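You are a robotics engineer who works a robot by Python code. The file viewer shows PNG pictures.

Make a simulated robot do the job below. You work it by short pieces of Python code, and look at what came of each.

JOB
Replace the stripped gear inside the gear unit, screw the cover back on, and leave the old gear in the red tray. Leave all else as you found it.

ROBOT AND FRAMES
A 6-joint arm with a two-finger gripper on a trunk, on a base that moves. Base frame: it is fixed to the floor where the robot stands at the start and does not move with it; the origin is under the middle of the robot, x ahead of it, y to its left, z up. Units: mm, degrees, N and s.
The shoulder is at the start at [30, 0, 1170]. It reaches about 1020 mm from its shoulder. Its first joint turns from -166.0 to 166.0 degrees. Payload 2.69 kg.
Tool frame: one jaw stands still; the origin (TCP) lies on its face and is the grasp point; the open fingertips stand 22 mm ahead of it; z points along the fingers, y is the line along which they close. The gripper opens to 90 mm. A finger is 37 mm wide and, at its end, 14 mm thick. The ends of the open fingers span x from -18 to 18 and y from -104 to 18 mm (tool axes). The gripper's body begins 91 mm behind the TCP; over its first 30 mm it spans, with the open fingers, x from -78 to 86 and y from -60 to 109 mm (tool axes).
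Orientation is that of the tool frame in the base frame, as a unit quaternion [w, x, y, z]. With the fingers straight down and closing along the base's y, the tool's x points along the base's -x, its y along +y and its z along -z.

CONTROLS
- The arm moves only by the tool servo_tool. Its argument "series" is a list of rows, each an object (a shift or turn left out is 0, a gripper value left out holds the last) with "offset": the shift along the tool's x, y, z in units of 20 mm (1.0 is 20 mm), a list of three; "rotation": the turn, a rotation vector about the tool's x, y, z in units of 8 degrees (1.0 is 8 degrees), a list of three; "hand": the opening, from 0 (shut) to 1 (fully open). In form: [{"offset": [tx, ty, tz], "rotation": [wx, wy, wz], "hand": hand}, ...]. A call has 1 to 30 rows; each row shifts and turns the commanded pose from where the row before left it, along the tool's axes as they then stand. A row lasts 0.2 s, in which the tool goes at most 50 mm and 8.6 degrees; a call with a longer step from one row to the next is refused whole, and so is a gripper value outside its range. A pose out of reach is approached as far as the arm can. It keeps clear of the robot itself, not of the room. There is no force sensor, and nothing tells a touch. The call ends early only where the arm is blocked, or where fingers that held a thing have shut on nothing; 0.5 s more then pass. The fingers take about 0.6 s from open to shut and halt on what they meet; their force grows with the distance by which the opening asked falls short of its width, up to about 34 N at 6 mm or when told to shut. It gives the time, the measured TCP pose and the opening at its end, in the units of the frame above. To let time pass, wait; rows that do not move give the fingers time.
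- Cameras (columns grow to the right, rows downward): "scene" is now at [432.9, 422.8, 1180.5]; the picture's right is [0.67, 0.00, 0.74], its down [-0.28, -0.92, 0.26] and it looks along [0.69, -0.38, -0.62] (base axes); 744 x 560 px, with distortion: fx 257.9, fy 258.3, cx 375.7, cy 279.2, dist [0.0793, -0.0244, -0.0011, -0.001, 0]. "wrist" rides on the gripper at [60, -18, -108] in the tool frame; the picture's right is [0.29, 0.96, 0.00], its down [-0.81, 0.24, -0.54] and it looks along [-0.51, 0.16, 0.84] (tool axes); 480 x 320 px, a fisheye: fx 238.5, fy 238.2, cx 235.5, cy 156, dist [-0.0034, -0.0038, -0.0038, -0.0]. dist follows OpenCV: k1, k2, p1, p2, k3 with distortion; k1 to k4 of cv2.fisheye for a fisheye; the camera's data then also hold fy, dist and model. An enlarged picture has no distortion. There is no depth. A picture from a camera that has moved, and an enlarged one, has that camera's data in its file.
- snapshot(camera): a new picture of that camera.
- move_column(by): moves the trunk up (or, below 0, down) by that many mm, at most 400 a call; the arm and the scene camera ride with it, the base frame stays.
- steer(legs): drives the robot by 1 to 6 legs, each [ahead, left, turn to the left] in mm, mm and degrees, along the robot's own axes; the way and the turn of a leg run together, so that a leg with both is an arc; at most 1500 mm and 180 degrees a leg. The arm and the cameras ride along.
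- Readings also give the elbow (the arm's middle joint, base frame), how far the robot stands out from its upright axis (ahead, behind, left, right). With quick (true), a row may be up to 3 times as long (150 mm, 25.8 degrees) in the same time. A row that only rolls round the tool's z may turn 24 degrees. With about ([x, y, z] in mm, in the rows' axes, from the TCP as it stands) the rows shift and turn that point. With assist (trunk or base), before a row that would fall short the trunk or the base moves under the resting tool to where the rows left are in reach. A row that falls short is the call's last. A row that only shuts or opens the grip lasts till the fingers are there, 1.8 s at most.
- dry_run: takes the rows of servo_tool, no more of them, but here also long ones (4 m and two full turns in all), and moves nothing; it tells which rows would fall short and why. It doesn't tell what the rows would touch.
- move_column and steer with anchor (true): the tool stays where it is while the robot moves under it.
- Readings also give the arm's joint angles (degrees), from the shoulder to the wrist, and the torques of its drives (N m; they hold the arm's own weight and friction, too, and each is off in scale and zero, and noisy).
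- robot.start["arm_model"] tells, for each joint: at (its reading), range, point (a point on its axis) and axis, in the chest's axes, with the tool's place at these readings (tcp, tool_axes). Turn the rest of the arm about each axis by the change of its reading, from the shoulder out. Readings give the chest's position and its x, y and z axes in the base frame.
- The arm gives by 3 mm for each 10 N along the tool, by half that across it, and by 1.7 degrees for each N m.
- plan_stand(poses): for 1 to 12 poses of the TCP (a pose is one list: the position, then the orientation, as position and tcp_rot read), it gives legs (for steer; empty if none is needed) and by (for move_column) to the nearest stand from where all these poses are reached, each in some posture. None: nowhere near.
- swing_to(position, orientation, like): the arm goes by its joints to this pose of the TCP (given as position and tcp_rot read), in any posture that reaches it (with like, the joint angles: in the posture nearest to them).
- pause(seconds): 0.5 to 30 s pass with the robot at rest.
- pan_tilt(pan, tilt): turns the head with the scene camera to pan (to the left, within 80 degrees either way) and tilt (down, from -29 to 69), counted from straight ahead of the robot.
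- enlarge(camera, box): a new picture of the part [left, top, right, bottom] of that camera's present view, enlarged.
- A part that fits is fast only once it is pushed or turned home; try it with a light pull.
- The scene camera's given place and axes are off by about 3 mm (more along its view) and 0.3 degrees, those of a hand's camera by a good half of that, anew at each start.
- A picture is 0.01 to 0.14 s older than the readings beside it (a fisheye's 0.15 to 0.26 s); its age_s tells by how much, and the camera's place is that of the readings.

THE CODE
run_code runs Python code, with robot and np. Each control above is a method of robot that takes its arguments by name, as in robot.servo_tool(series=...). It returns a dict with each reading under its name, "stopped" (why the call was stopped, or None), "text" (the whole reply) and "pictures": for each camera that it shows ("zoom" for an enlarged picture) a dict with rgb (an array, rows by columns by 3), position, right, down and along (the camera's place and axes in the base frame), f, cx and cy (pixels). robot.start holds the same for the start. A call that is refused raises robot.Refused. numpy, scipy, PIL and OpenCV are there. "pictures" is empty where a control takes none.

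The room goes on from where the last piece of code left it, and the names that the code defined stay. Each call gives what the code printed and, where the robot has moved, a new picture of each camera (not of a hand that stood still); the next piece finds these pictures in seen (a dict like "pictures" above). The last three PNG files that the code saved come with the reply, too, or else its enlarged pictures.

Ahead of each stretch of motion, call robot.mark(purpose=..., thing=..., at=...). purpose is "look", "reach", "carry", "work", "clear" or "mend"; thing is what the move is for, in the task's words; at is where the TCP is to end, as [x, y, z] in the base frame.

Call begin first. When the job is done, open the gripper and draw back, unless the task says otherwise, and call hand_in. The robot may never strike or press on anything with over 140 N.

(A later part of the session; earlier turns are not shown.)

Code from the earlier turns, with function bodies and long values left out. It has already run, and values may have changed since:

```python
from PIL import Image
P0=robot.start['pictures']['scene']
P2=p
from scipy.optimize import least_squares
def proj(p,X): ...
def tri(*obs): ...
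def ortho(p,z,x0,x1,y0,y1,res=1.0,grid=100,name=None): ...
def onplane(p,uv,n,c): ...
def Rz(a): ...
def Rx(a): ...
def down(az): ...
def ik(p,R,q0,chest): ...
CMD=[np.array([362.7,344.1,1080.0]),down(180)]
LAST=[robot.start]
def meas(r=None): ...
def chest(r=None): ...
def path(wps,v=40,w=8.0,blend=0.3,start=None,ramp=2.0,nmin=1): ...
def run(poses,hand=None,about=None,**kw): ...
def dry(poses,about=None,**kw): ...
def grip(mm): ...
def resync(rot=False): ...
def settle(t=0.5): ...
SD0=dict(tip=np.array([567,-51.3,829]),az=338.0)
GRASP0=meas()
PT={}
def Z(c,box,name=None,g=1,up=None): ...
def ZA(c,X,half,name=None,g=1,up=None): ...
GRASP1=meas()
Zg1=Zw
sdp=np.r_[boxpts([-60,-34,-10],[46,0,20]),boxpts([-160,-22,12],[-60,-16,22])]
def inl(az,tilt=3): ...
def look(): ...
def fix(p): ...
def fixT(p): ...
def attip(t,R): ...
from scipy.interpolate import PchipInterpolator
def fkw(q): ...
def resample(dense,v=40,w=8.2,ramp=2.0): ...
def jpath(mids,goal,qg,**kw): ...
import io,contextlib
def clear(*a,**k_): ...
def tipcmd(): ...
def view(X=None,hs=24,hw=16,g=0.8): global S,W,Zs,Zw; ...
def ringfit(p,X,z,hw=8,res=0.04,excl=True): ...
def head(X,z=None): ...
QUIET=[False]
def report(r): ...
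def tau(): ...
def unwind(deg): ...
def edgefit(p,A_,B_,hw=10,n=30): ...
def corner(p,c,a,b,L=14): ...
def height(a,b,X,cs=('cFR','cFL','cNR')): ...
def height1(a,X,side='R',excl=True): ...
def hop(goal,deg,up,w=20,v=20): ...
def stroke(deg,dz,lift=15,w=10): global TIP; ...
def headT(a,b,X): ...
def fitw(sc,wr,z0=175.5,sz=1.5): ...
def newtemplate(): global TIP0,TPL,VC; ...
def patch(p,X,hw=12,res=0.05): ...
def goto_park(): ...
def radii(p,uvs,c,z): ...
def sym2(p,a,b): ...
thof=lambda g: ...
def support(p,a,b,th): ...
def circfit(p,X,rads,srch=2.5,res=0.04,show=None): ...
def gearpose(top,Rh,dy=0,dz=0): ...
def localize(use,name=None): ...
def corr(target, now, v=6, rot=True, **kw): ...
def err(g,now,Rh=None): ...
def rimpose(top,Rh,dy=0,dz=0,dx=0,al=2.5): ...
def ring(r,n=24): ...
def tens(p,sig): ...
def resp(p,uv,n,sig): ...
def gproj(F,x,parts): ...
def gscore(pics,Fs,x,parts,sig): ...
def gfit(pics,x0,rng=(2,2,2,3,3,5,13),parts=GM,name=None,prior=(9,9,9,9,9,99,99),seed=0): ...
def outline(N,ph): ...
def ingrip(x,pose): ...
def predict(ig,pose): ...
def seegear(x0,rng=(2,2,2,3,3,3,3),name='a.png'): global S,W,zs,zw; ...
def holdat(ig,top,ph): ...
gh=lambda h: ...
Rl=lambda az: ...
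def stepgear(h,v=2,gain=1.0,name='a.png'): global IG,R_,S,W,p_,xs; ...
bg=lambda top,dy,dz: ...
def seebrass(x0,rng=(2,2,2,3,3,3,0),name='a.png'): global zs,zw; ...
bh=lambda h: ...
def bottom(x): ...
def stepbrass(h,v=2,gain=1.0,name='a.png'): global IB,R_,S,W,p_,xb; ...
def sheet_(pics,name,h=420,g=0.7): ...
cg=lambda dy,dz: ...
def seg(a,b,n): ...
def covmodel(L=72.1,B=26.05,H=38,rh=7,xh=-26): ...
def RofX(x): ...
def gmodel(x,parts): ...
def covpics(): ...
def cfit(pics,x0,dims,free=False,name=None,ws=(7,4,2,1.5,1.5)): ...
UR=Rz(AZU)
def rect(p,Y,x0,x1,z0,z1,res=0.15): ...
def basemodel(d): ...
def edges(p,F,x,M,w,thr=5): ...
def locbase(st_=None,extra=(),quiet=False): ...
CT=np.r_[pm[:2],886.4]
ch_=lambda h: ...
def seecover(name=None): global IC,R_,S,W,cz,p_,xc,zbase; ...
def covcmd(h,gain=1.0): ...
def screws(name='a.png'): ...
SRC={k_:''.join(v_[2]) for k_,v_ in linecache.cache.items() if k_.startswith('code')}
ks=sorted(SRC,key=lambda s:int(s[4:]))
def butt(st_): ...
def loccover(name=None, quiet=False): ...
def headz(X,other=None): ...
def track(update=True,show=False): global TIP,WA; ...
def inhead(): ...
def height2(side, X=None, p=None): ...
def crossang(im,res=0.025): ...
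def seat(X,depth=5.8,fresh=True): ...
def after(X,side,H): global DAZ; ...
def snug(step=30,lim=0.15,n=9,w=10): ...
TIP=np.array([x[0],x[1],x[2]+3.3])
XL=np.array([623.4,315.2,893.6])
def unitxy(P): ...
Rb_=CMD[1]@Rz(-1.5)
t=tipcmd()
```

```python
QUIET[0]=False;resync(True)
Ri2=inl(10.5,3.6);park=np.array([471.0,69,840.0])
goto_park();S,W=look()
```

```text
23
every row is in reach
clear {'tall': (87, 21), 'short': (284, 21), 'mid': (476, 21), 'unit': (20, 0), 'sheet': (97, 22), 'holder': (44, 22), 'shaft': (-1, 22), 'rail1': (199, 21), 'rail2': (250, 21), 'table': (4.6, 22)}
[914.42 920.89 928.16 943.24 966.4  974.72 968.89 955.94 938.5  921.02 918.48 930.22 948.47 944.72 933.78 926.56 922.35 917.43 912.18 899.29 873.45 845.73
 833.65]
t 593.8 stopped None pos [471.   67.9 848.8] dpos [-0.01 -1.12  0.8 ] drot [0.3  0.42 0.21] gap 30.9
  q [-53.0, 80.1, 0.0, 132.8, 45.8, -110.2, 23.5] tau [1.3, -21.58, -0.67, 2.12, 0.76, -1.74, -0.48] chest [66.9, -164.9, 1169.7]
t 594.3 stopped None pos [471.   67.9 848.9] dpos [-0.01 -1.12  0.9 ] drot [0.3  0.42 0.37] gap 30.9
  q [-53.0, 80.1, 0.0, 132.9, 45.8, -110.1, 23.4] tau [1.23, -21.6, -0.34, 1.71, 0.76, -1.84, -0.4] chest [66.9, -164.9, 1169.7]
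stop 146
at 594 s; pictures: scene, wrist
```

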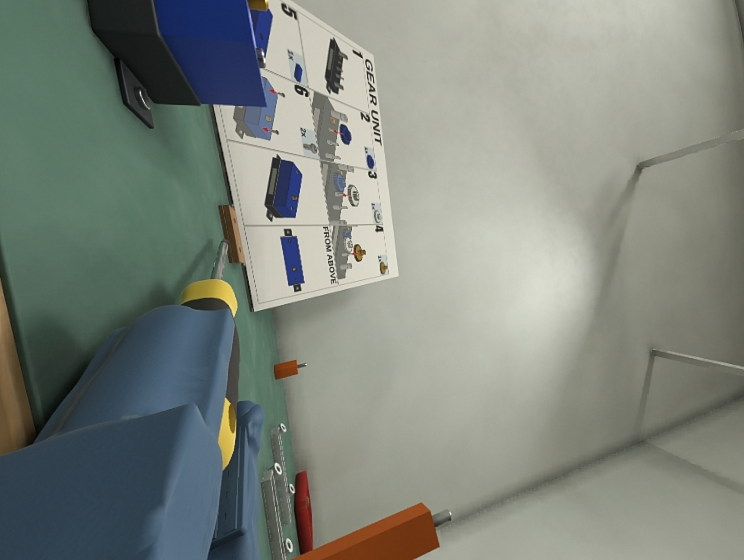

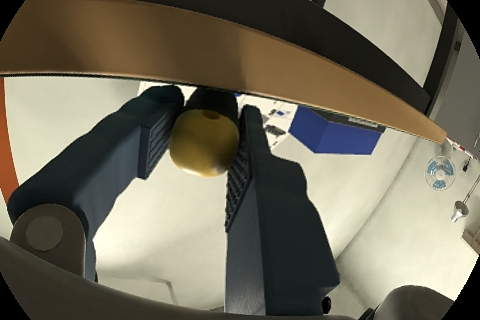

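```python
resync(True)
run(path([(np.array([471.5,68.5,839.6]),CMD[1])],v=5))
robot.mark(purpose="clear",thing="screwdriver",at=[float(x) for x in CMD[0]+[0,4,45]])
grip(46);PARK=meas();tipP=PARK[0]+PARK[1]@TIP;hP=PARK[0]+PARK[1]@[2.6,-16,-12];print(tipP,hP)
azP=np.degrees(np.arctan2(*(tipP-hP)[1::-1]));Rp=down(180+azP)@Rx(-7);uP=(tipP-hP)/np.linalg.norm(tipP-hP)
cP=tipP-uP*157;cP[2]=834.3;pg=cP-Rp@[0,-19,7.6];print(azP,pg)
q0=LAST[0]['joint angles']
qa=ik(CMD[0]+CMD[1]@[-14,4,0],CMD[1],q0,chest())[0];qb=ik(CMD[0]+CMD[1]@[-44,5,0],CMD[1],q0,chest())[0]
goal=(pg-Rp[:,2]*36+Rp[:,1]*2,Rp);qg=ik(*goal,[-30,40,0,125,20,15,-10],chest())[0];qc=ik(goal[0]-Rp[:,2]*18,Rp,qg,chest())[0];print(qb,qc,qg)
for M in ([[-38,52,0,143,8,-72,22],[-33,37,0,138,-3,-25,22]],):
    pp=[(CMD[0]+CMD[1]@[-2,2,0],CMD[1])]+jpath([qa,qb]+M+[qc],goal,qg,v=30)
    print(len(pp));r=dry(pp);c=clear(pp[4:-2],46);print(np.array([p for p,R in pp]))
```

```text
t 595.3 stopped None pos [471.3  68.8 840.9] dpos [-0.2  0.3  1.3] drot [ 0.1  -0.15  0.08] gap 30.9
  q [-53.0, 81.3, 0.0, 131.7, 45.8, -110.3, 23.5] tau [2.23, -20.97, -0.85, 1.2, 0.7, -1.17, -0.36] chest [66.8, -164.9, 1169.7]
t 596.1 stopped None pos [471.3  71.3 840.1] dpos [-0.2  2.8  0.5] drot [-0.23 -0.35 -0.39] gap 44.4
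  q [-53.5, 81.3, 0.0, 131.2, 46.6, -109.8, 23.2] tau [2.52, -18.3, -0.03, 2.72, 0.89, -0.24, -0.35] chest [66.4, -164.6, 1169.7]
[653.09  90.22 825.56] [462.27  53.36 838.24]
10.933337378194164 [495.86  78.12 844.16]
[ -52.91   74.27    0.    136.41   45.04 -108.49   21.63] [-27.12  38.     0.   119.67  18.82  21.38  -1.04] [-27.38  40.39   0.   119.24  20.6   19.5   -2.67]
17
every row is in reach
clear {'tall': (67, 9), 'short': (308, 10), 'mid': (447, 10), 'unit': (73, 4), 'sheet': (213, 2), 'driver': (-8, 3), 'holder': (163, 3), 'shaft': (37, 3), 'rail1': (174, 9), 'rail2': (246, 10), 'table': (25.7, 3)}
[[471.26  70.48 841.61]
 [471.51  72.12 850.86]
 [472.66  72.83 877.43]
 [482.7   80.89 902.42]
 [492.24  88.83 903.36]
 [496.09  95.95 897.24]
 [495.64 102.4  890.76]
 [492.88 107.23 887.6 ]
 [492.13 113.07 893.93]
 [490.53 114.48 901.83]
 [486.11 104.69 901.38]
 [478.98  86.87 889.88]
 [478.49  69.13 881.58]
 [481.76  57.08 881.08]
 [487.44  58.86 890.18]
 [497.1   75.07 891.93]
 [496.33  75.77 880.13]]
at 596 s; pictures: scene, wrist
```

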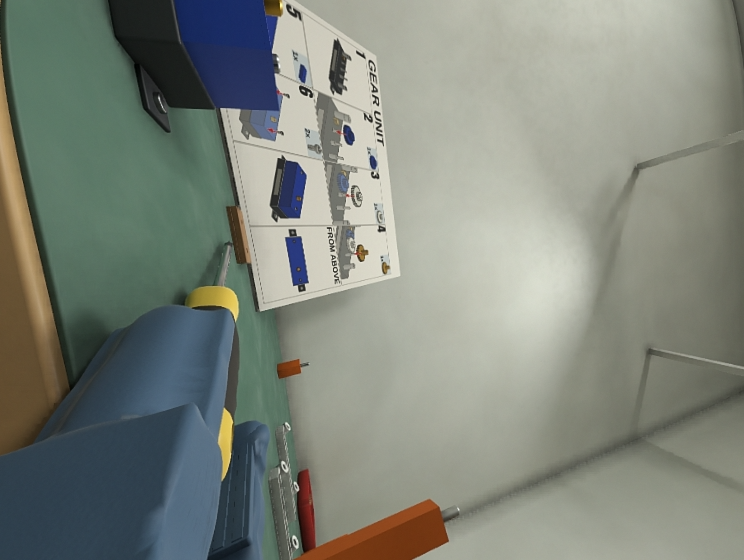

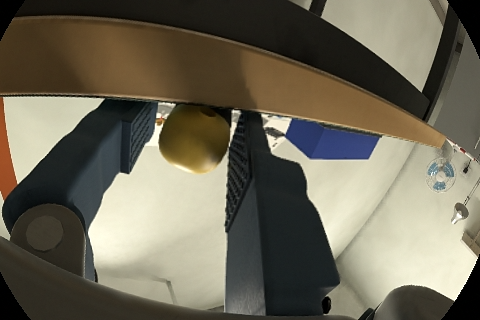

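```python
resync(True);pg[1]-=2.5;goal=(pg-Rp[:,2]*36+Rp[:,1]*3,Rp)
qs=ik(*CMD,q0,chest())[0];qg=ik(*goal,qg,chest())[0]
Rfix=CMD[1];up1=CMD[0]+[0,2,46];qb=ik(up1,Rfix,qs,chest())[0]
pos_=PchipInterpolator([0,.18,.5,.85,1],np.array([up1,up1+[4,2,14],[488,77,905],goal[0]+[0,-1,14],goal[0]]))
dense=[(CMD[0]+(up1-CMD[0])*s,Rfix) for s in np.linspace(0,1,30)];q=qb.copy()
for s in np.linspace(0,1,80)[1:]:
    w_=qb[4:]+(qg[4:]-qb[4:])*s;w_[0]-=14*np.sin(np.pi*s);w_[2]+=2*np.sin(np.pi*s)
    mk=lambda a:np.r_[a[0],a[1],0,a[2],w_]
    q=mk(least_squares(lambda a:fkw(mk(a))[0]-pos_(s),q[[0,1,3]]).x);dense.append(fkw(q))
pp=resample(dense,v=16,w=8.2);print(len(pp));r=dry(pp);c=clear(pp[4:-2],46);print(np.array([np.r_[p,R[:,2]] for p,R in pp]))
assert 'every row' in r['text'] and min(c.values())>=5
robot.mark(purpose="reach",thing="screwdriver",at=[float(x) for x in pg])
run(pp);settle();S,W=look();Zw=Z('wrist',[80,0,340,260],'b.png',0.7)
Image.fromarray(np.hstack([np.array(ortho(fix(Zw),837,430,600,20,110,0.25,10)),np.array(ortho(fix(S),826.5,500,670,20,110,0.25,10))])).save('a.png')
```

```text
15
every row is in reach
clear {'tall': (78, 8), 'short': (319, 8), 'mid': (457, 8), 'unit': (89, 8), 'sheet': (211, 8), 'driver': (12, 8), 'holder': (172, 8), 'shaft': (49, 8), 'rail1': (183, 8), 'rail2': (250, 8), 'table': (45.1, 8)}
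[[471.3   71.58 846.47   0.98   0.18  -0.06]
 [471.3   72.2  860.79   0.98   0.18  -0.06]
 [471.3   72.89 876.71   0.98   0.18  -0.06]
 [471.76  73.65 888.82   0.98   0.18  -0.12]
 [473.23  74.53 895.45   0.95   0.19  -0.26]
 [475.26  75.29 900.05   0.9    0.19  -0.39]
 [478.45  75.96 902.28   0.84   0.2   -0.51]
 [482.97  76.62 904.1    0.75   0.21  -0.62]
 [487.39  76.99 904.98   0.65   0.21  -0.73]
 [490.8   76.38 904.08   0.54   0.19  -0.82]
 [493.91  74.78 901.05   0.43   0.17  -0.89]
 [495.82  73.47 896.85   0.3    0.14  -0.94]
 [496.13  73.31 891.63   0.16   0.13  -0.98]
 [496.13  73.87 883.97   0.03   0.12  -0.99]
 [496.13  74.23 880.26  -0.02   0.12  -0.99]]
t 599.7 stopped None pos [497.1  71.4 878.8] dpos [ 0.97 -2.83 -1.46] drot [0.14 0.01 0.34] gap 45.7
  q [-27.0, 39.7, 0.0, 120.4, 21.7, 18.9, -4.4] tau [1.6, -21.64, -0.36, -6.13, 0.25, 0.04, -0.37] chest [68.7, -165.3, 1169.0]
t 600.2 stopped None pos [497.   71.4 879.1] dpos [ 0.87 -2.83 -1.16] drot [ 0.15 -0.09  0.22] gap 45.7
  q [-26.9, 39.7, 0.0, 120.4, 21.8, 18.9, -4.6] tau [1.79, -22.16, -0.58, -6.66, 0.29, -0.11, -0.42] chest [68.4, -165.5, 1169.1]
stop 147
at 600 s; pictures: scene, wrist, b.png, a.png
```

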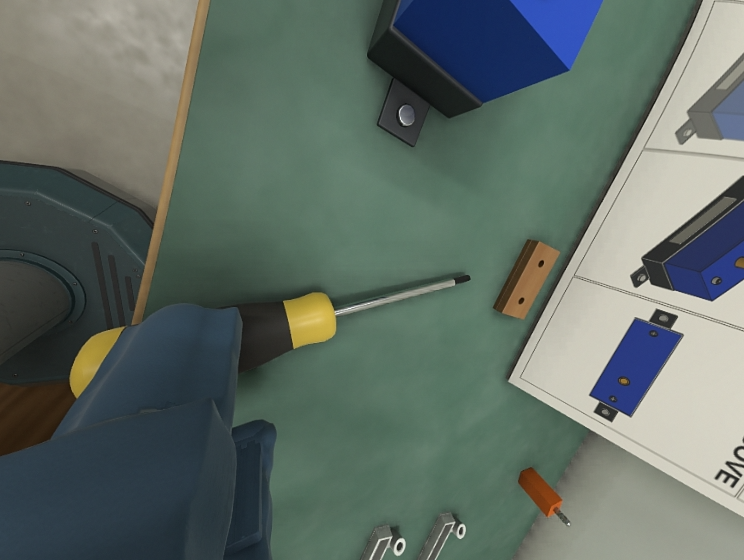

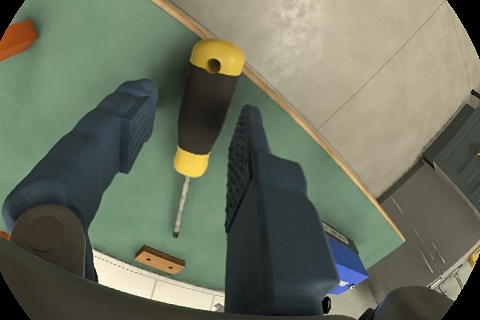

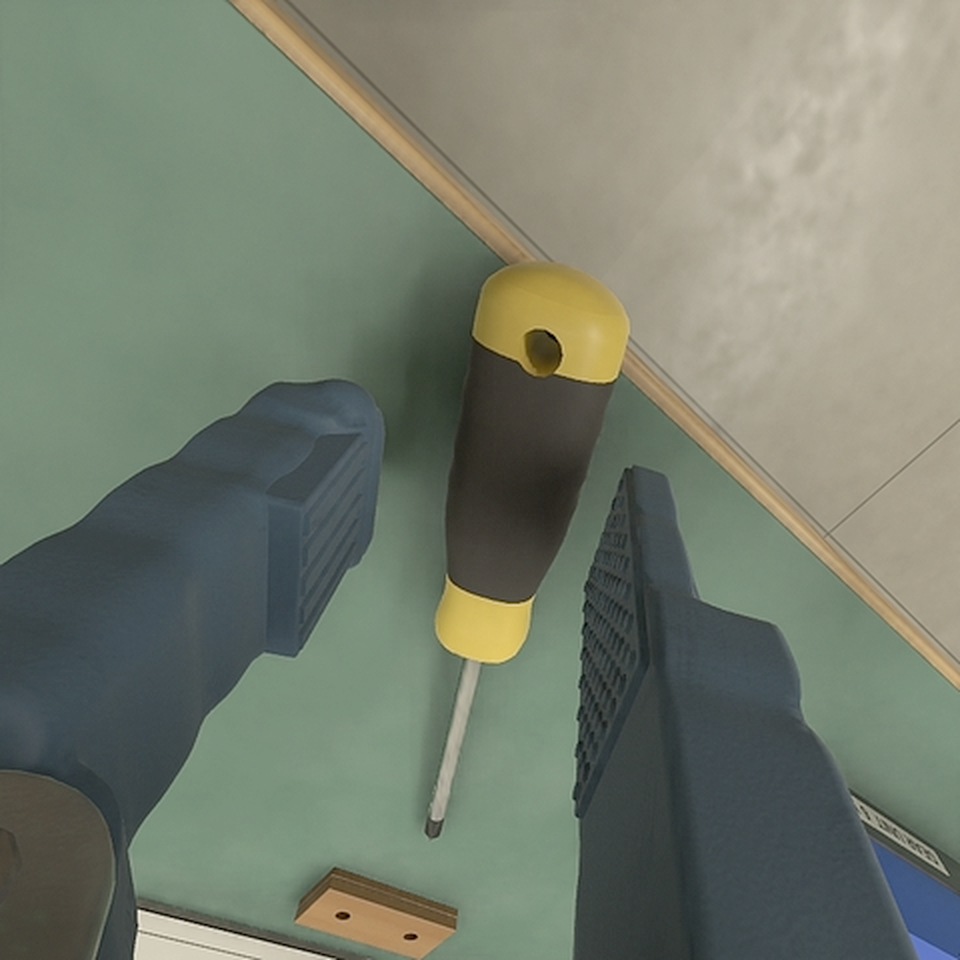

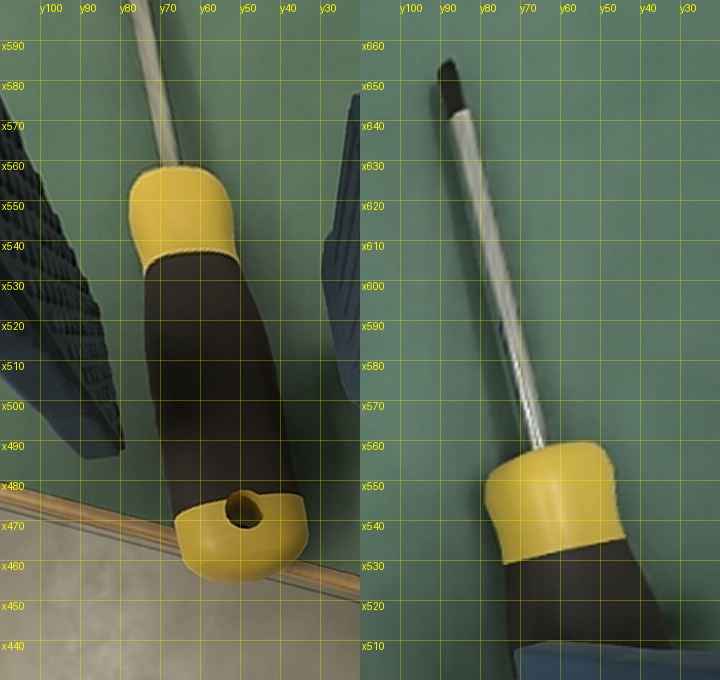

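```python
resync(True);Rp=down(191.9)@Rx(-7);pg=np.array([501.4,55.7,834.3])-Rp@[0,-19,7.6]+[0,0,-1];print(pg)
run(path([(pg-Rp[:,2]*20+Rp[:,1]*1.5,Rp),(pg,Rp)],v=[10,8]),hand={2:41.5/90});grip(0);settle();S,W=look();GRASP5=meas()
Zw=Z('wrist',[80,0,340,260]);sheet_([Zg1,Zw],'a.png',800)
```

```text
[497.7   73.25 843.16]
t 601.7 stopped None pos [497.8  73.3 843. ] dpos [ 0.1   0.05 -0.16] drot [-0.09  0.09 -0.39] gap 41.3
  q [-27.2, 44.9, 0.0, 118.7, 25.4, 15.9, -8.6] tau [0.78, -21.34, -0.08, -5.5, 0.1, -0.12, -0.37] chest [68.2, -165.4, 1169.1]
t 602.5 stopped None pos [498.6  74.3 841.8] dpos [ 0.9   1.05 -1.36] drot [-0.21  0.08 -0.39] gap 31.4
  q [-27.3, 45.0, 0.0, 118.6, 25.1, 15.9, -8.2] tau [1.53, -23.22, -0.63, -5.76, 0.15, 0.14, -0.31] chest [68.5, -165.4, 1169.0]
t 603.0 stopped None pos [498.6  74.1 842. ] dpos [ 0.9   0.85 -1.16] drot [-0.09  0.09 -0.39] gap 31.4
  q [-27.3, 45.0, 0.0, 118.6, 25.2, 16.0, -8.3] tau [1.12, -24.1, -0.3, -6.02, 0.08, -0.05, -0.41] chest [68.6, -165.3, 1169.0]
stop 148
at 603 s; pictures: scene, wrist, a.png
```

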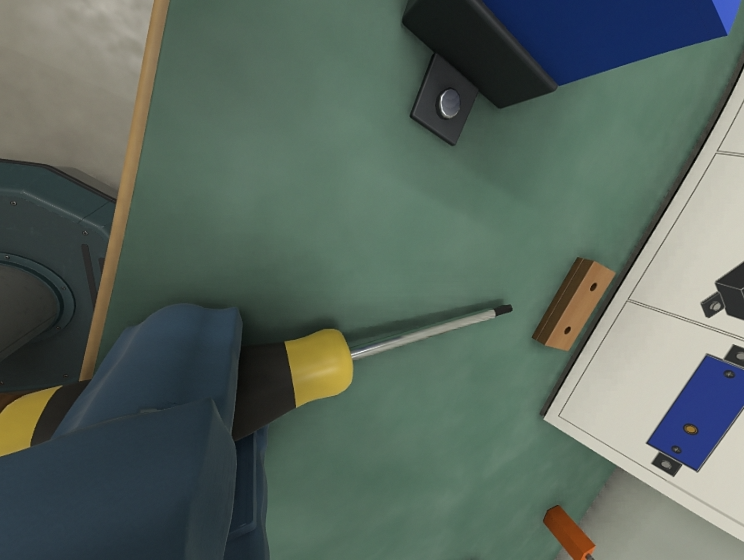

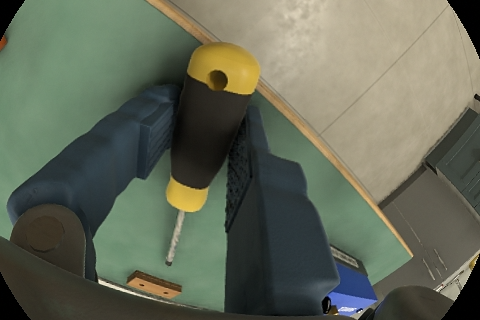

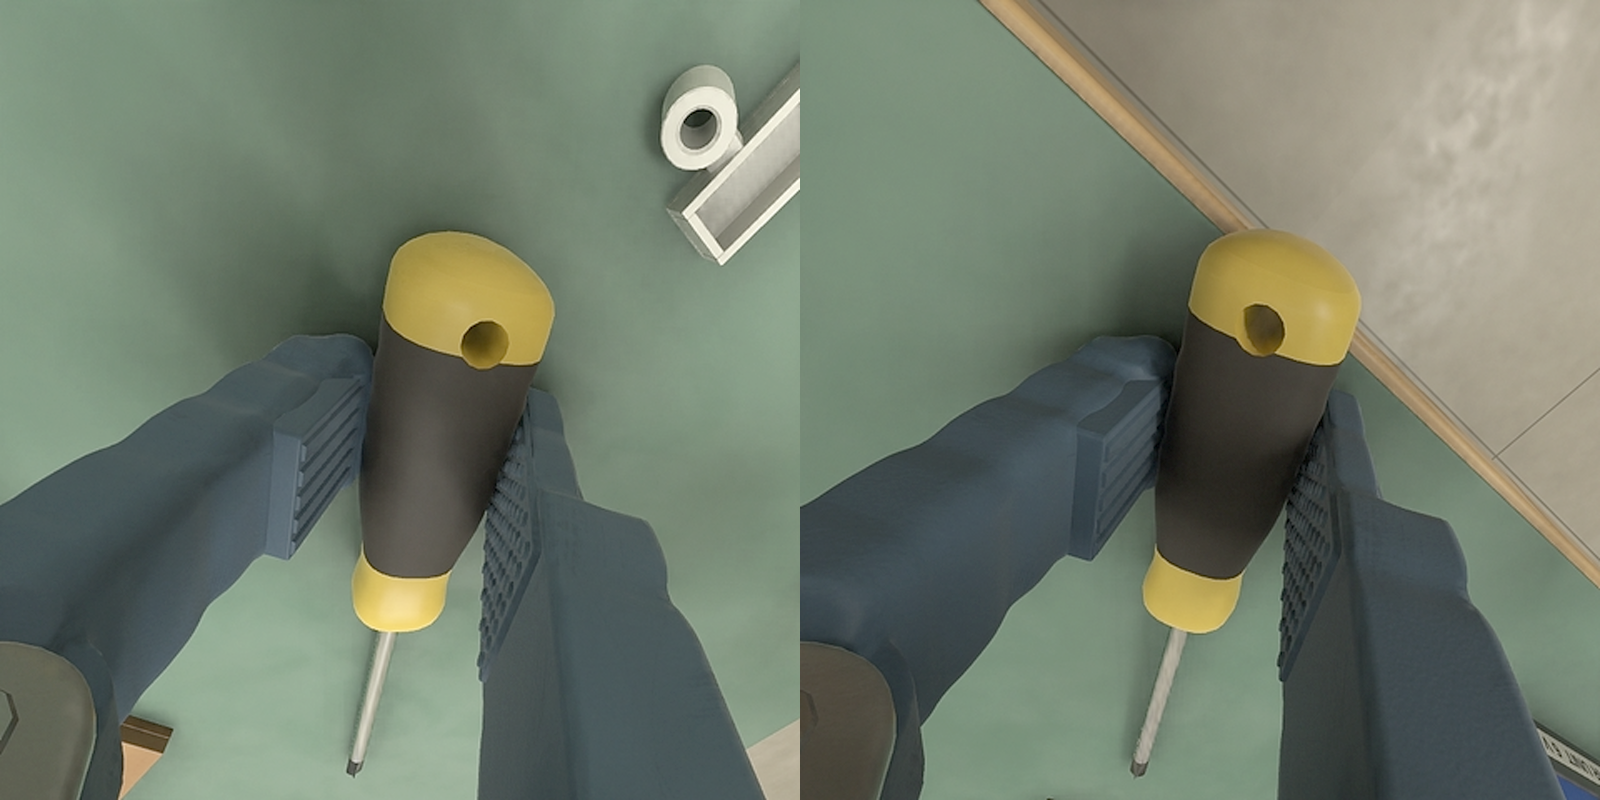

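```python
tT=tri((fixT(Zw),((1138-800)*0.6,776*0.6)),(fixT(S),(512,308)));hT=onplane(fixT(Zw),((1264-800)*0.6,330*0.6),[0,0,1],-12);print(tT,hT)
tT=tT[0];R1=down(0)@Rx(-7);v_=R1@(hT-tT);d0=PT['hole0']-PT['tip0'];azF=(np.degrees(np.arctan2(d0[1],d0[0])-np.arctan2(v_[1],v_[0])))%360
RF=down(azF)@Rx(-7);pF=(PT['tip0']+PT['hole0'])/2-RF@(tT+hT)/2;pF[2]=843;print(azF,pF)
resync(True)
pp=path([(CMD[0]+[3,-1,20],CMD[1]),([620,-22,864],down(245)@Rx(-7)),([680,-95,864],down(300)@Rx(-7)),(pF+[0,0,19],RF),(pF+[0,0,8],RF)],v=[10,28,28,20,8],w=7.5)
print(len(pp));c=clear(pp,32,sdp,skip=['driver','shaft']);r=dry(pp);clear([(pF,RF)],42,sdp,skip=['driver','shaft']);print(ik(pF,RF,[-4,60,0,85,0,35,-150],chest())[0])
assert 'every row' in r['text'] and min(v for k_,v in c.items() if k_!='table')>=10
robot.mark(purpose="carry",thing="screwdriver, back to its place",at=[float(x) for x in pF])
run(pp);settle();S,W=look()
```

```text
(array([-156.03,  -21.13,   12.2 ]), array([0.2, 0.2])) [ 33.91 -16.74 -12.  ]
337.5568294267473 [ 703.27 -127.59  843.  ]
25
clear {'tall': (6, 10), 'short': (65, 22), 'mid': (179, 24), 'unit': (36, 0), 'sheet': (35, 16), 'holder': (8, 7), 'rail1': (31, 23), 'rail2': (18, 24), 'table': (-0.7, 0)}
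every row is in reach
clear {'tall': (59, 0), 'short': (63, 0), 'mid': (179, 0), 'unit': (218, 0), 'sheet': (46, 0), 'holder': (107, 0), 'rail1': (31, 0), 'rail2': (18, 0), 'table': (-3.2, 0)}
[  -5.86   57.56    0.     85.18   -9.43   40.96 -144.11]
Traceback (most recent call last):
  File "code206", line 7, in <module>
    assert 'every row' in r['text'] and min(v for k_,v in c.items() if k_!='table')>=10
           ^^^^^^^^^^^^^^^^^^^^^^^^^^^^^^^^^^^^^^^^^^^^^^^^^^^^^^^^^^^^^^^^^^^^^^^^^^^^
AssertionError
at 603 s; pictures: scene, wrist
```

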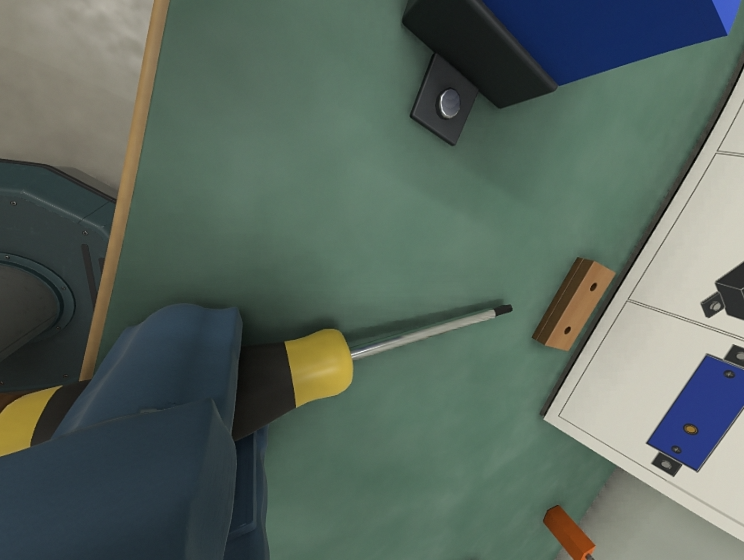

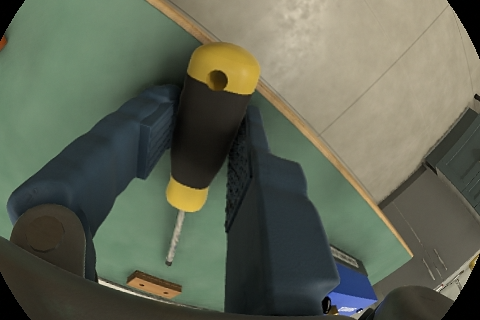

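```python
best=None
for a in ([630,-5,235],[640,-15,240],[635,0,245],[650,-25,240],[625,10,230],[650,-10,255]):
    for b in ([675,-70,290],[685,-85,290],[670,-60,300]):
        q_=path([(CMD[0]+[3,-1,24],CMD[1]),([a[0],a[1],870],down(a[2])@Rx(-7)),([b[0],b[1],868],down(b[2])@Rx(-7)),(pF+[0,0,20],RF),(pF+[0,0,8],RF)],v=[10,28,28,20,8],w=7.5)
        with contextlib.redirect_stdout(io.StringIO()): c=clear(q_,32,sdp,skip=['driver','shaft'])
        m=min(c['tall'],c['sheet'],c['unit'])
        if best is None or m>best[0]: best=(m,a,b,q_,c)
print(best[:3],best[4]);pp=best[3];r=dry(pp)
assert 'every row' in r['text'] and best[0]>=15 and best[4]['holder']>=8
robot.mark(purpose="carry",thing="screwdriver, back to its place",at=[float(x) for x in pF])
run(pp);settle();S,W=look()
```

```text
(26, [650, -10, 255], [675, -70, 290]) {'tall': 26, 'short': 65, 'mid': 179, 'unit': 37, 'sheet': 26, 'holder': 13, 'rail1': 31, 'rail2': 18, 'table': -0.6}
every row is in reach
t 608.3 stopped None pos [ 704.1 -127.4  851.9] dpos [0.83 0.19 0.9 ] drot [-0.03 -0.09  0.14] gap 31.4
  q [-5.9, 56.2, 0.0, 86.1, -9.4, 41.3, -144.2] tau [1.35, -30.11, -0.21, -8.88, 0.03, 0.13, -0.4] chest [70.3, -166.4, 1168.9]
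t 608.8 stopped None pos [ 704.1 -127.4  852.2] dpos [0.83 0.19 1.2 ] drot [-0.03 -0.09  0.14] gap 31.4
  q [-5.9, 56.2, 0.0, 86.1, -9.4, 41.3, -144.2] tau [1.22, -29.17, -0.88, -9.3, 0.09, 0.28, -0.42] chest [70.3, -166.4, 1168.9]
stop 149
at 609 s; pictures: scene, wrist
```

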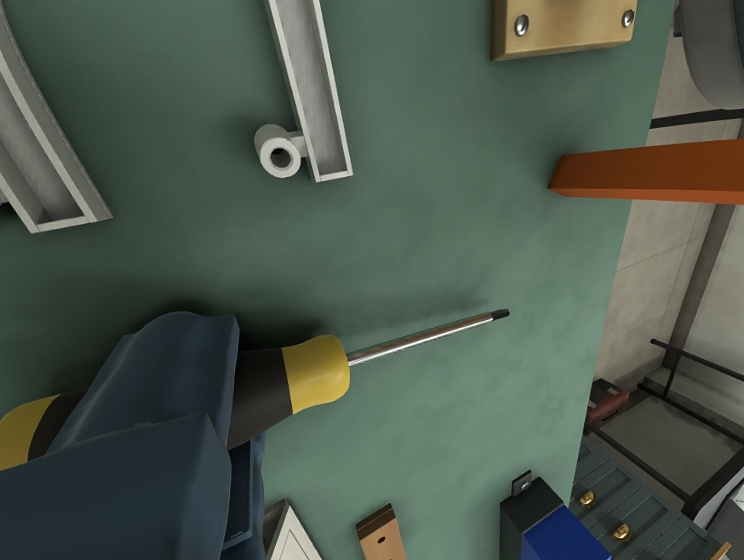

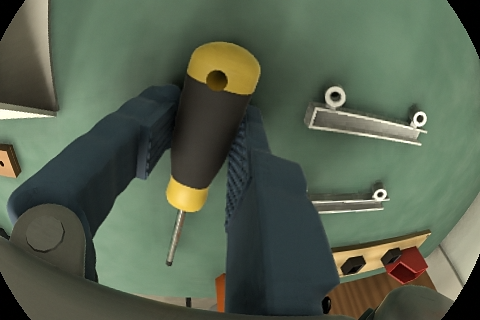

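```python
resync(True)
run(path([(np.r_[pF[:2],842.8],CMD[1])],v=5))
robot.mark(purpose="clear",thing="screwdriver",at=[660,-140,1040])
grip(40);a=CMD[0]+CMD[1][:,1]*2.5
pp=path([(a-CMD[1][:,2]*4,CMD[1]),(a-CMD[1][:,2]*45,CMD[1]),([660,-140,1040],down(335)@Rx(-7))],v=[3,12,35]);c=clear(pp[5:],42,skip=['driver','shaft']);assert min(c.values())>15
run(pp);settle();S,W=look()
zs=ZA('scene',[655,-90,830],95,'a.png',0.8)
Image.fromarray(np.hstack([np.array(ortho(fix(p),826,400,900,-550,400,1.0,100)) for p in (S,W)])).save('b.png')
Image.fromarray(np.hstack([np.array(ortho(p,826,400,900,-550,400,1.0,100)) for p in (P0,P2)])).save('c.png')
print(proj(fix(zs),PT['tip0']),proj(fix(zs),PT['hole0']))
```

```text
t 609.9 stopped None pos [ 702.1 -126.7  842.4] dpos [-1.17  0.89 -0.4 ] drot [ 0.02  0.11 -0.01] gap 31.4
  q [-5.9, 57.1, 0.0, 86.1, -9.6, 40.5, -144.0] tau [0.78, -29.34, -0.13, -8.79, 0.17, 0.21, -0.44] chest [70.3, -166.4, 1168.9]
t 610.6 stopped None pos [ 702.7 -128.1  842.5] dpos [-0.57 -0.51 -0.3 ] drot [0.14 0.1  0.13] gap 40.4
  q [-5.8, 57.0, 0.0, 86.1, -9.3, 40.4, -144.4] tau [1.74, -26.47, -0.44, -8.5, 0.02, 0.15, -0.37] chest [69.8, -166.4, 1169.0]
clear {'tall': (107, 0), 'short': (99, 0), 'mid': (188, 0), 'unit': (230, 0), 'sheet': (55, 0), 'holder': (127, 0), 'rail1': (54, 0), 'rail2': (49, 0), 'table': (55.3, 0)}
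t 613.9 stopped None pos [ 657.1 -137.1 1041.5] dpos [-2.9  2.9  1.5] drot [0.14 0.31 0.22] gap 40.4
  q [-5.3, 33.8, 0.0, 95.3, -7.2, 54.8, -145.4] tau [1.45, -24.19, -0.84, -10.45, -0.02, 0.11, -0.44] chest [69.8, -166.5, 1170.5]
t 614.4 stopped None pos [ 657.1 -137.2 1041.5] dpos [-2.9  2.8  1.5] drot [0.14 0.31 0.22] gap 40.4
  q [-5.3, 33.8, 0.0, 95.3, -7.1, 54.8, -145.4] tau [1.51, -23.61, -0.16, -10.88, 0.05, 0.14, -0.35] chest [69.8, -166.5, 1170.5]
stop 150
[606.9  236.02] [ 47.5  374.86]
at 614 s; pictures: scene, wrist, a.png, b.png, c.png
```

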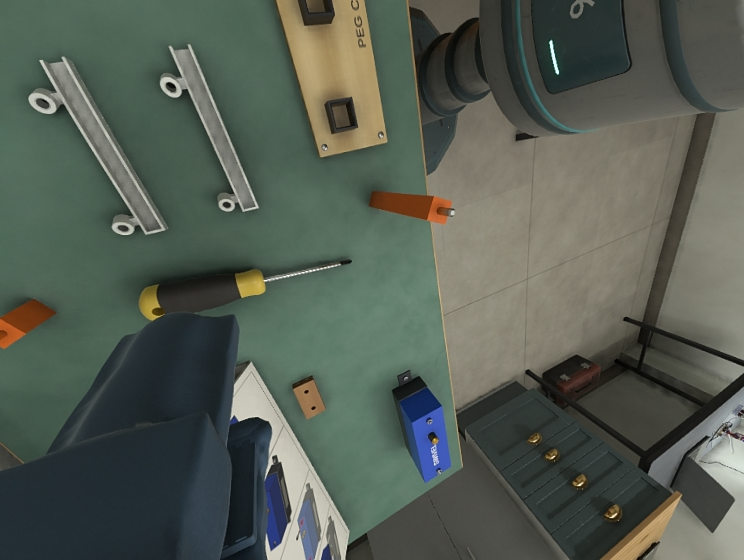

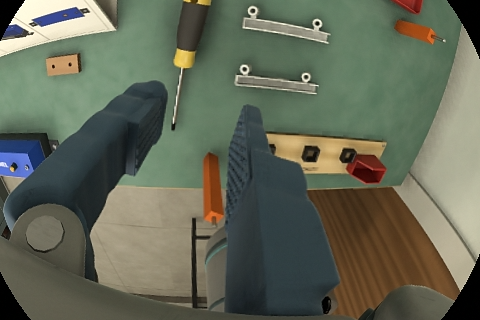

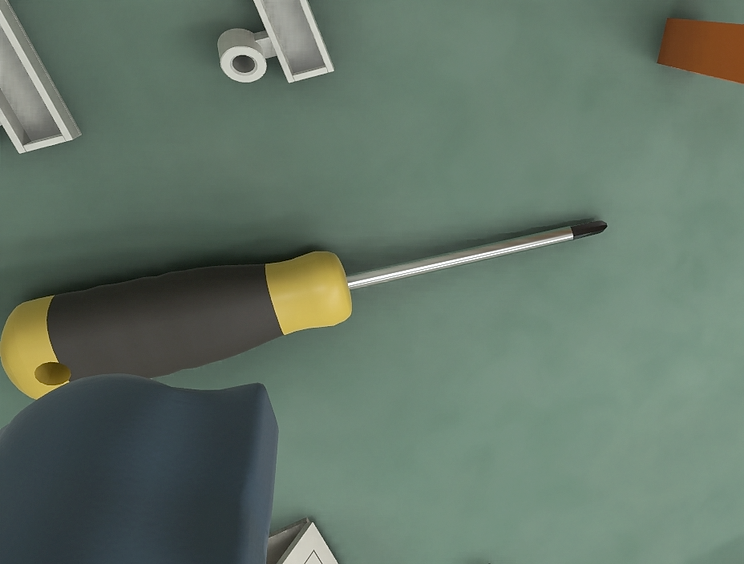

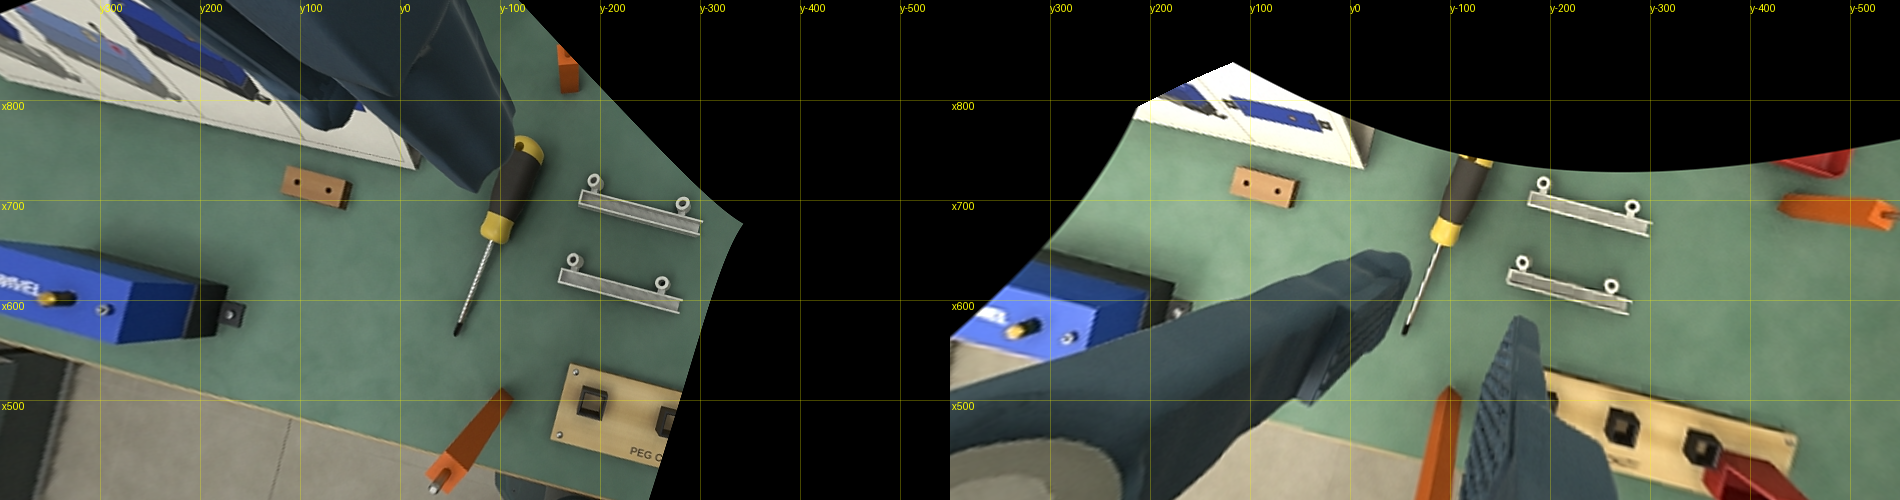

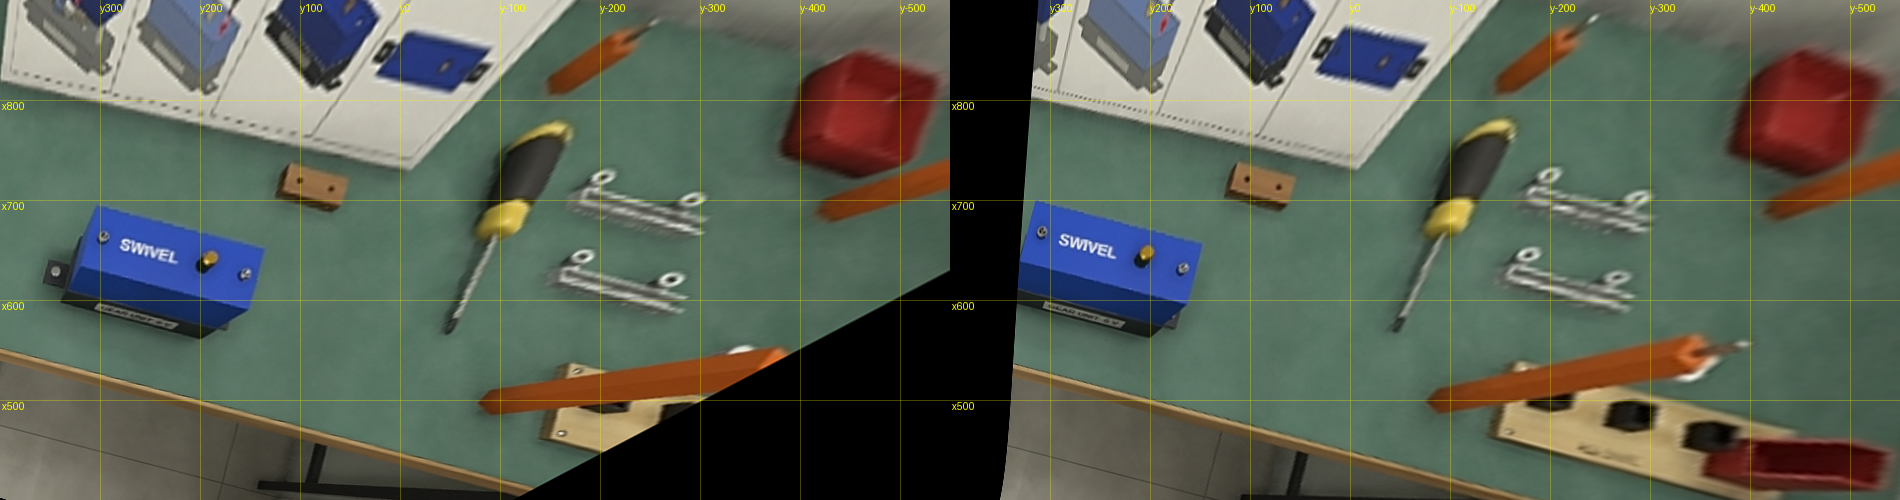

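Request:
hand_in()

```text
Handed in.
```

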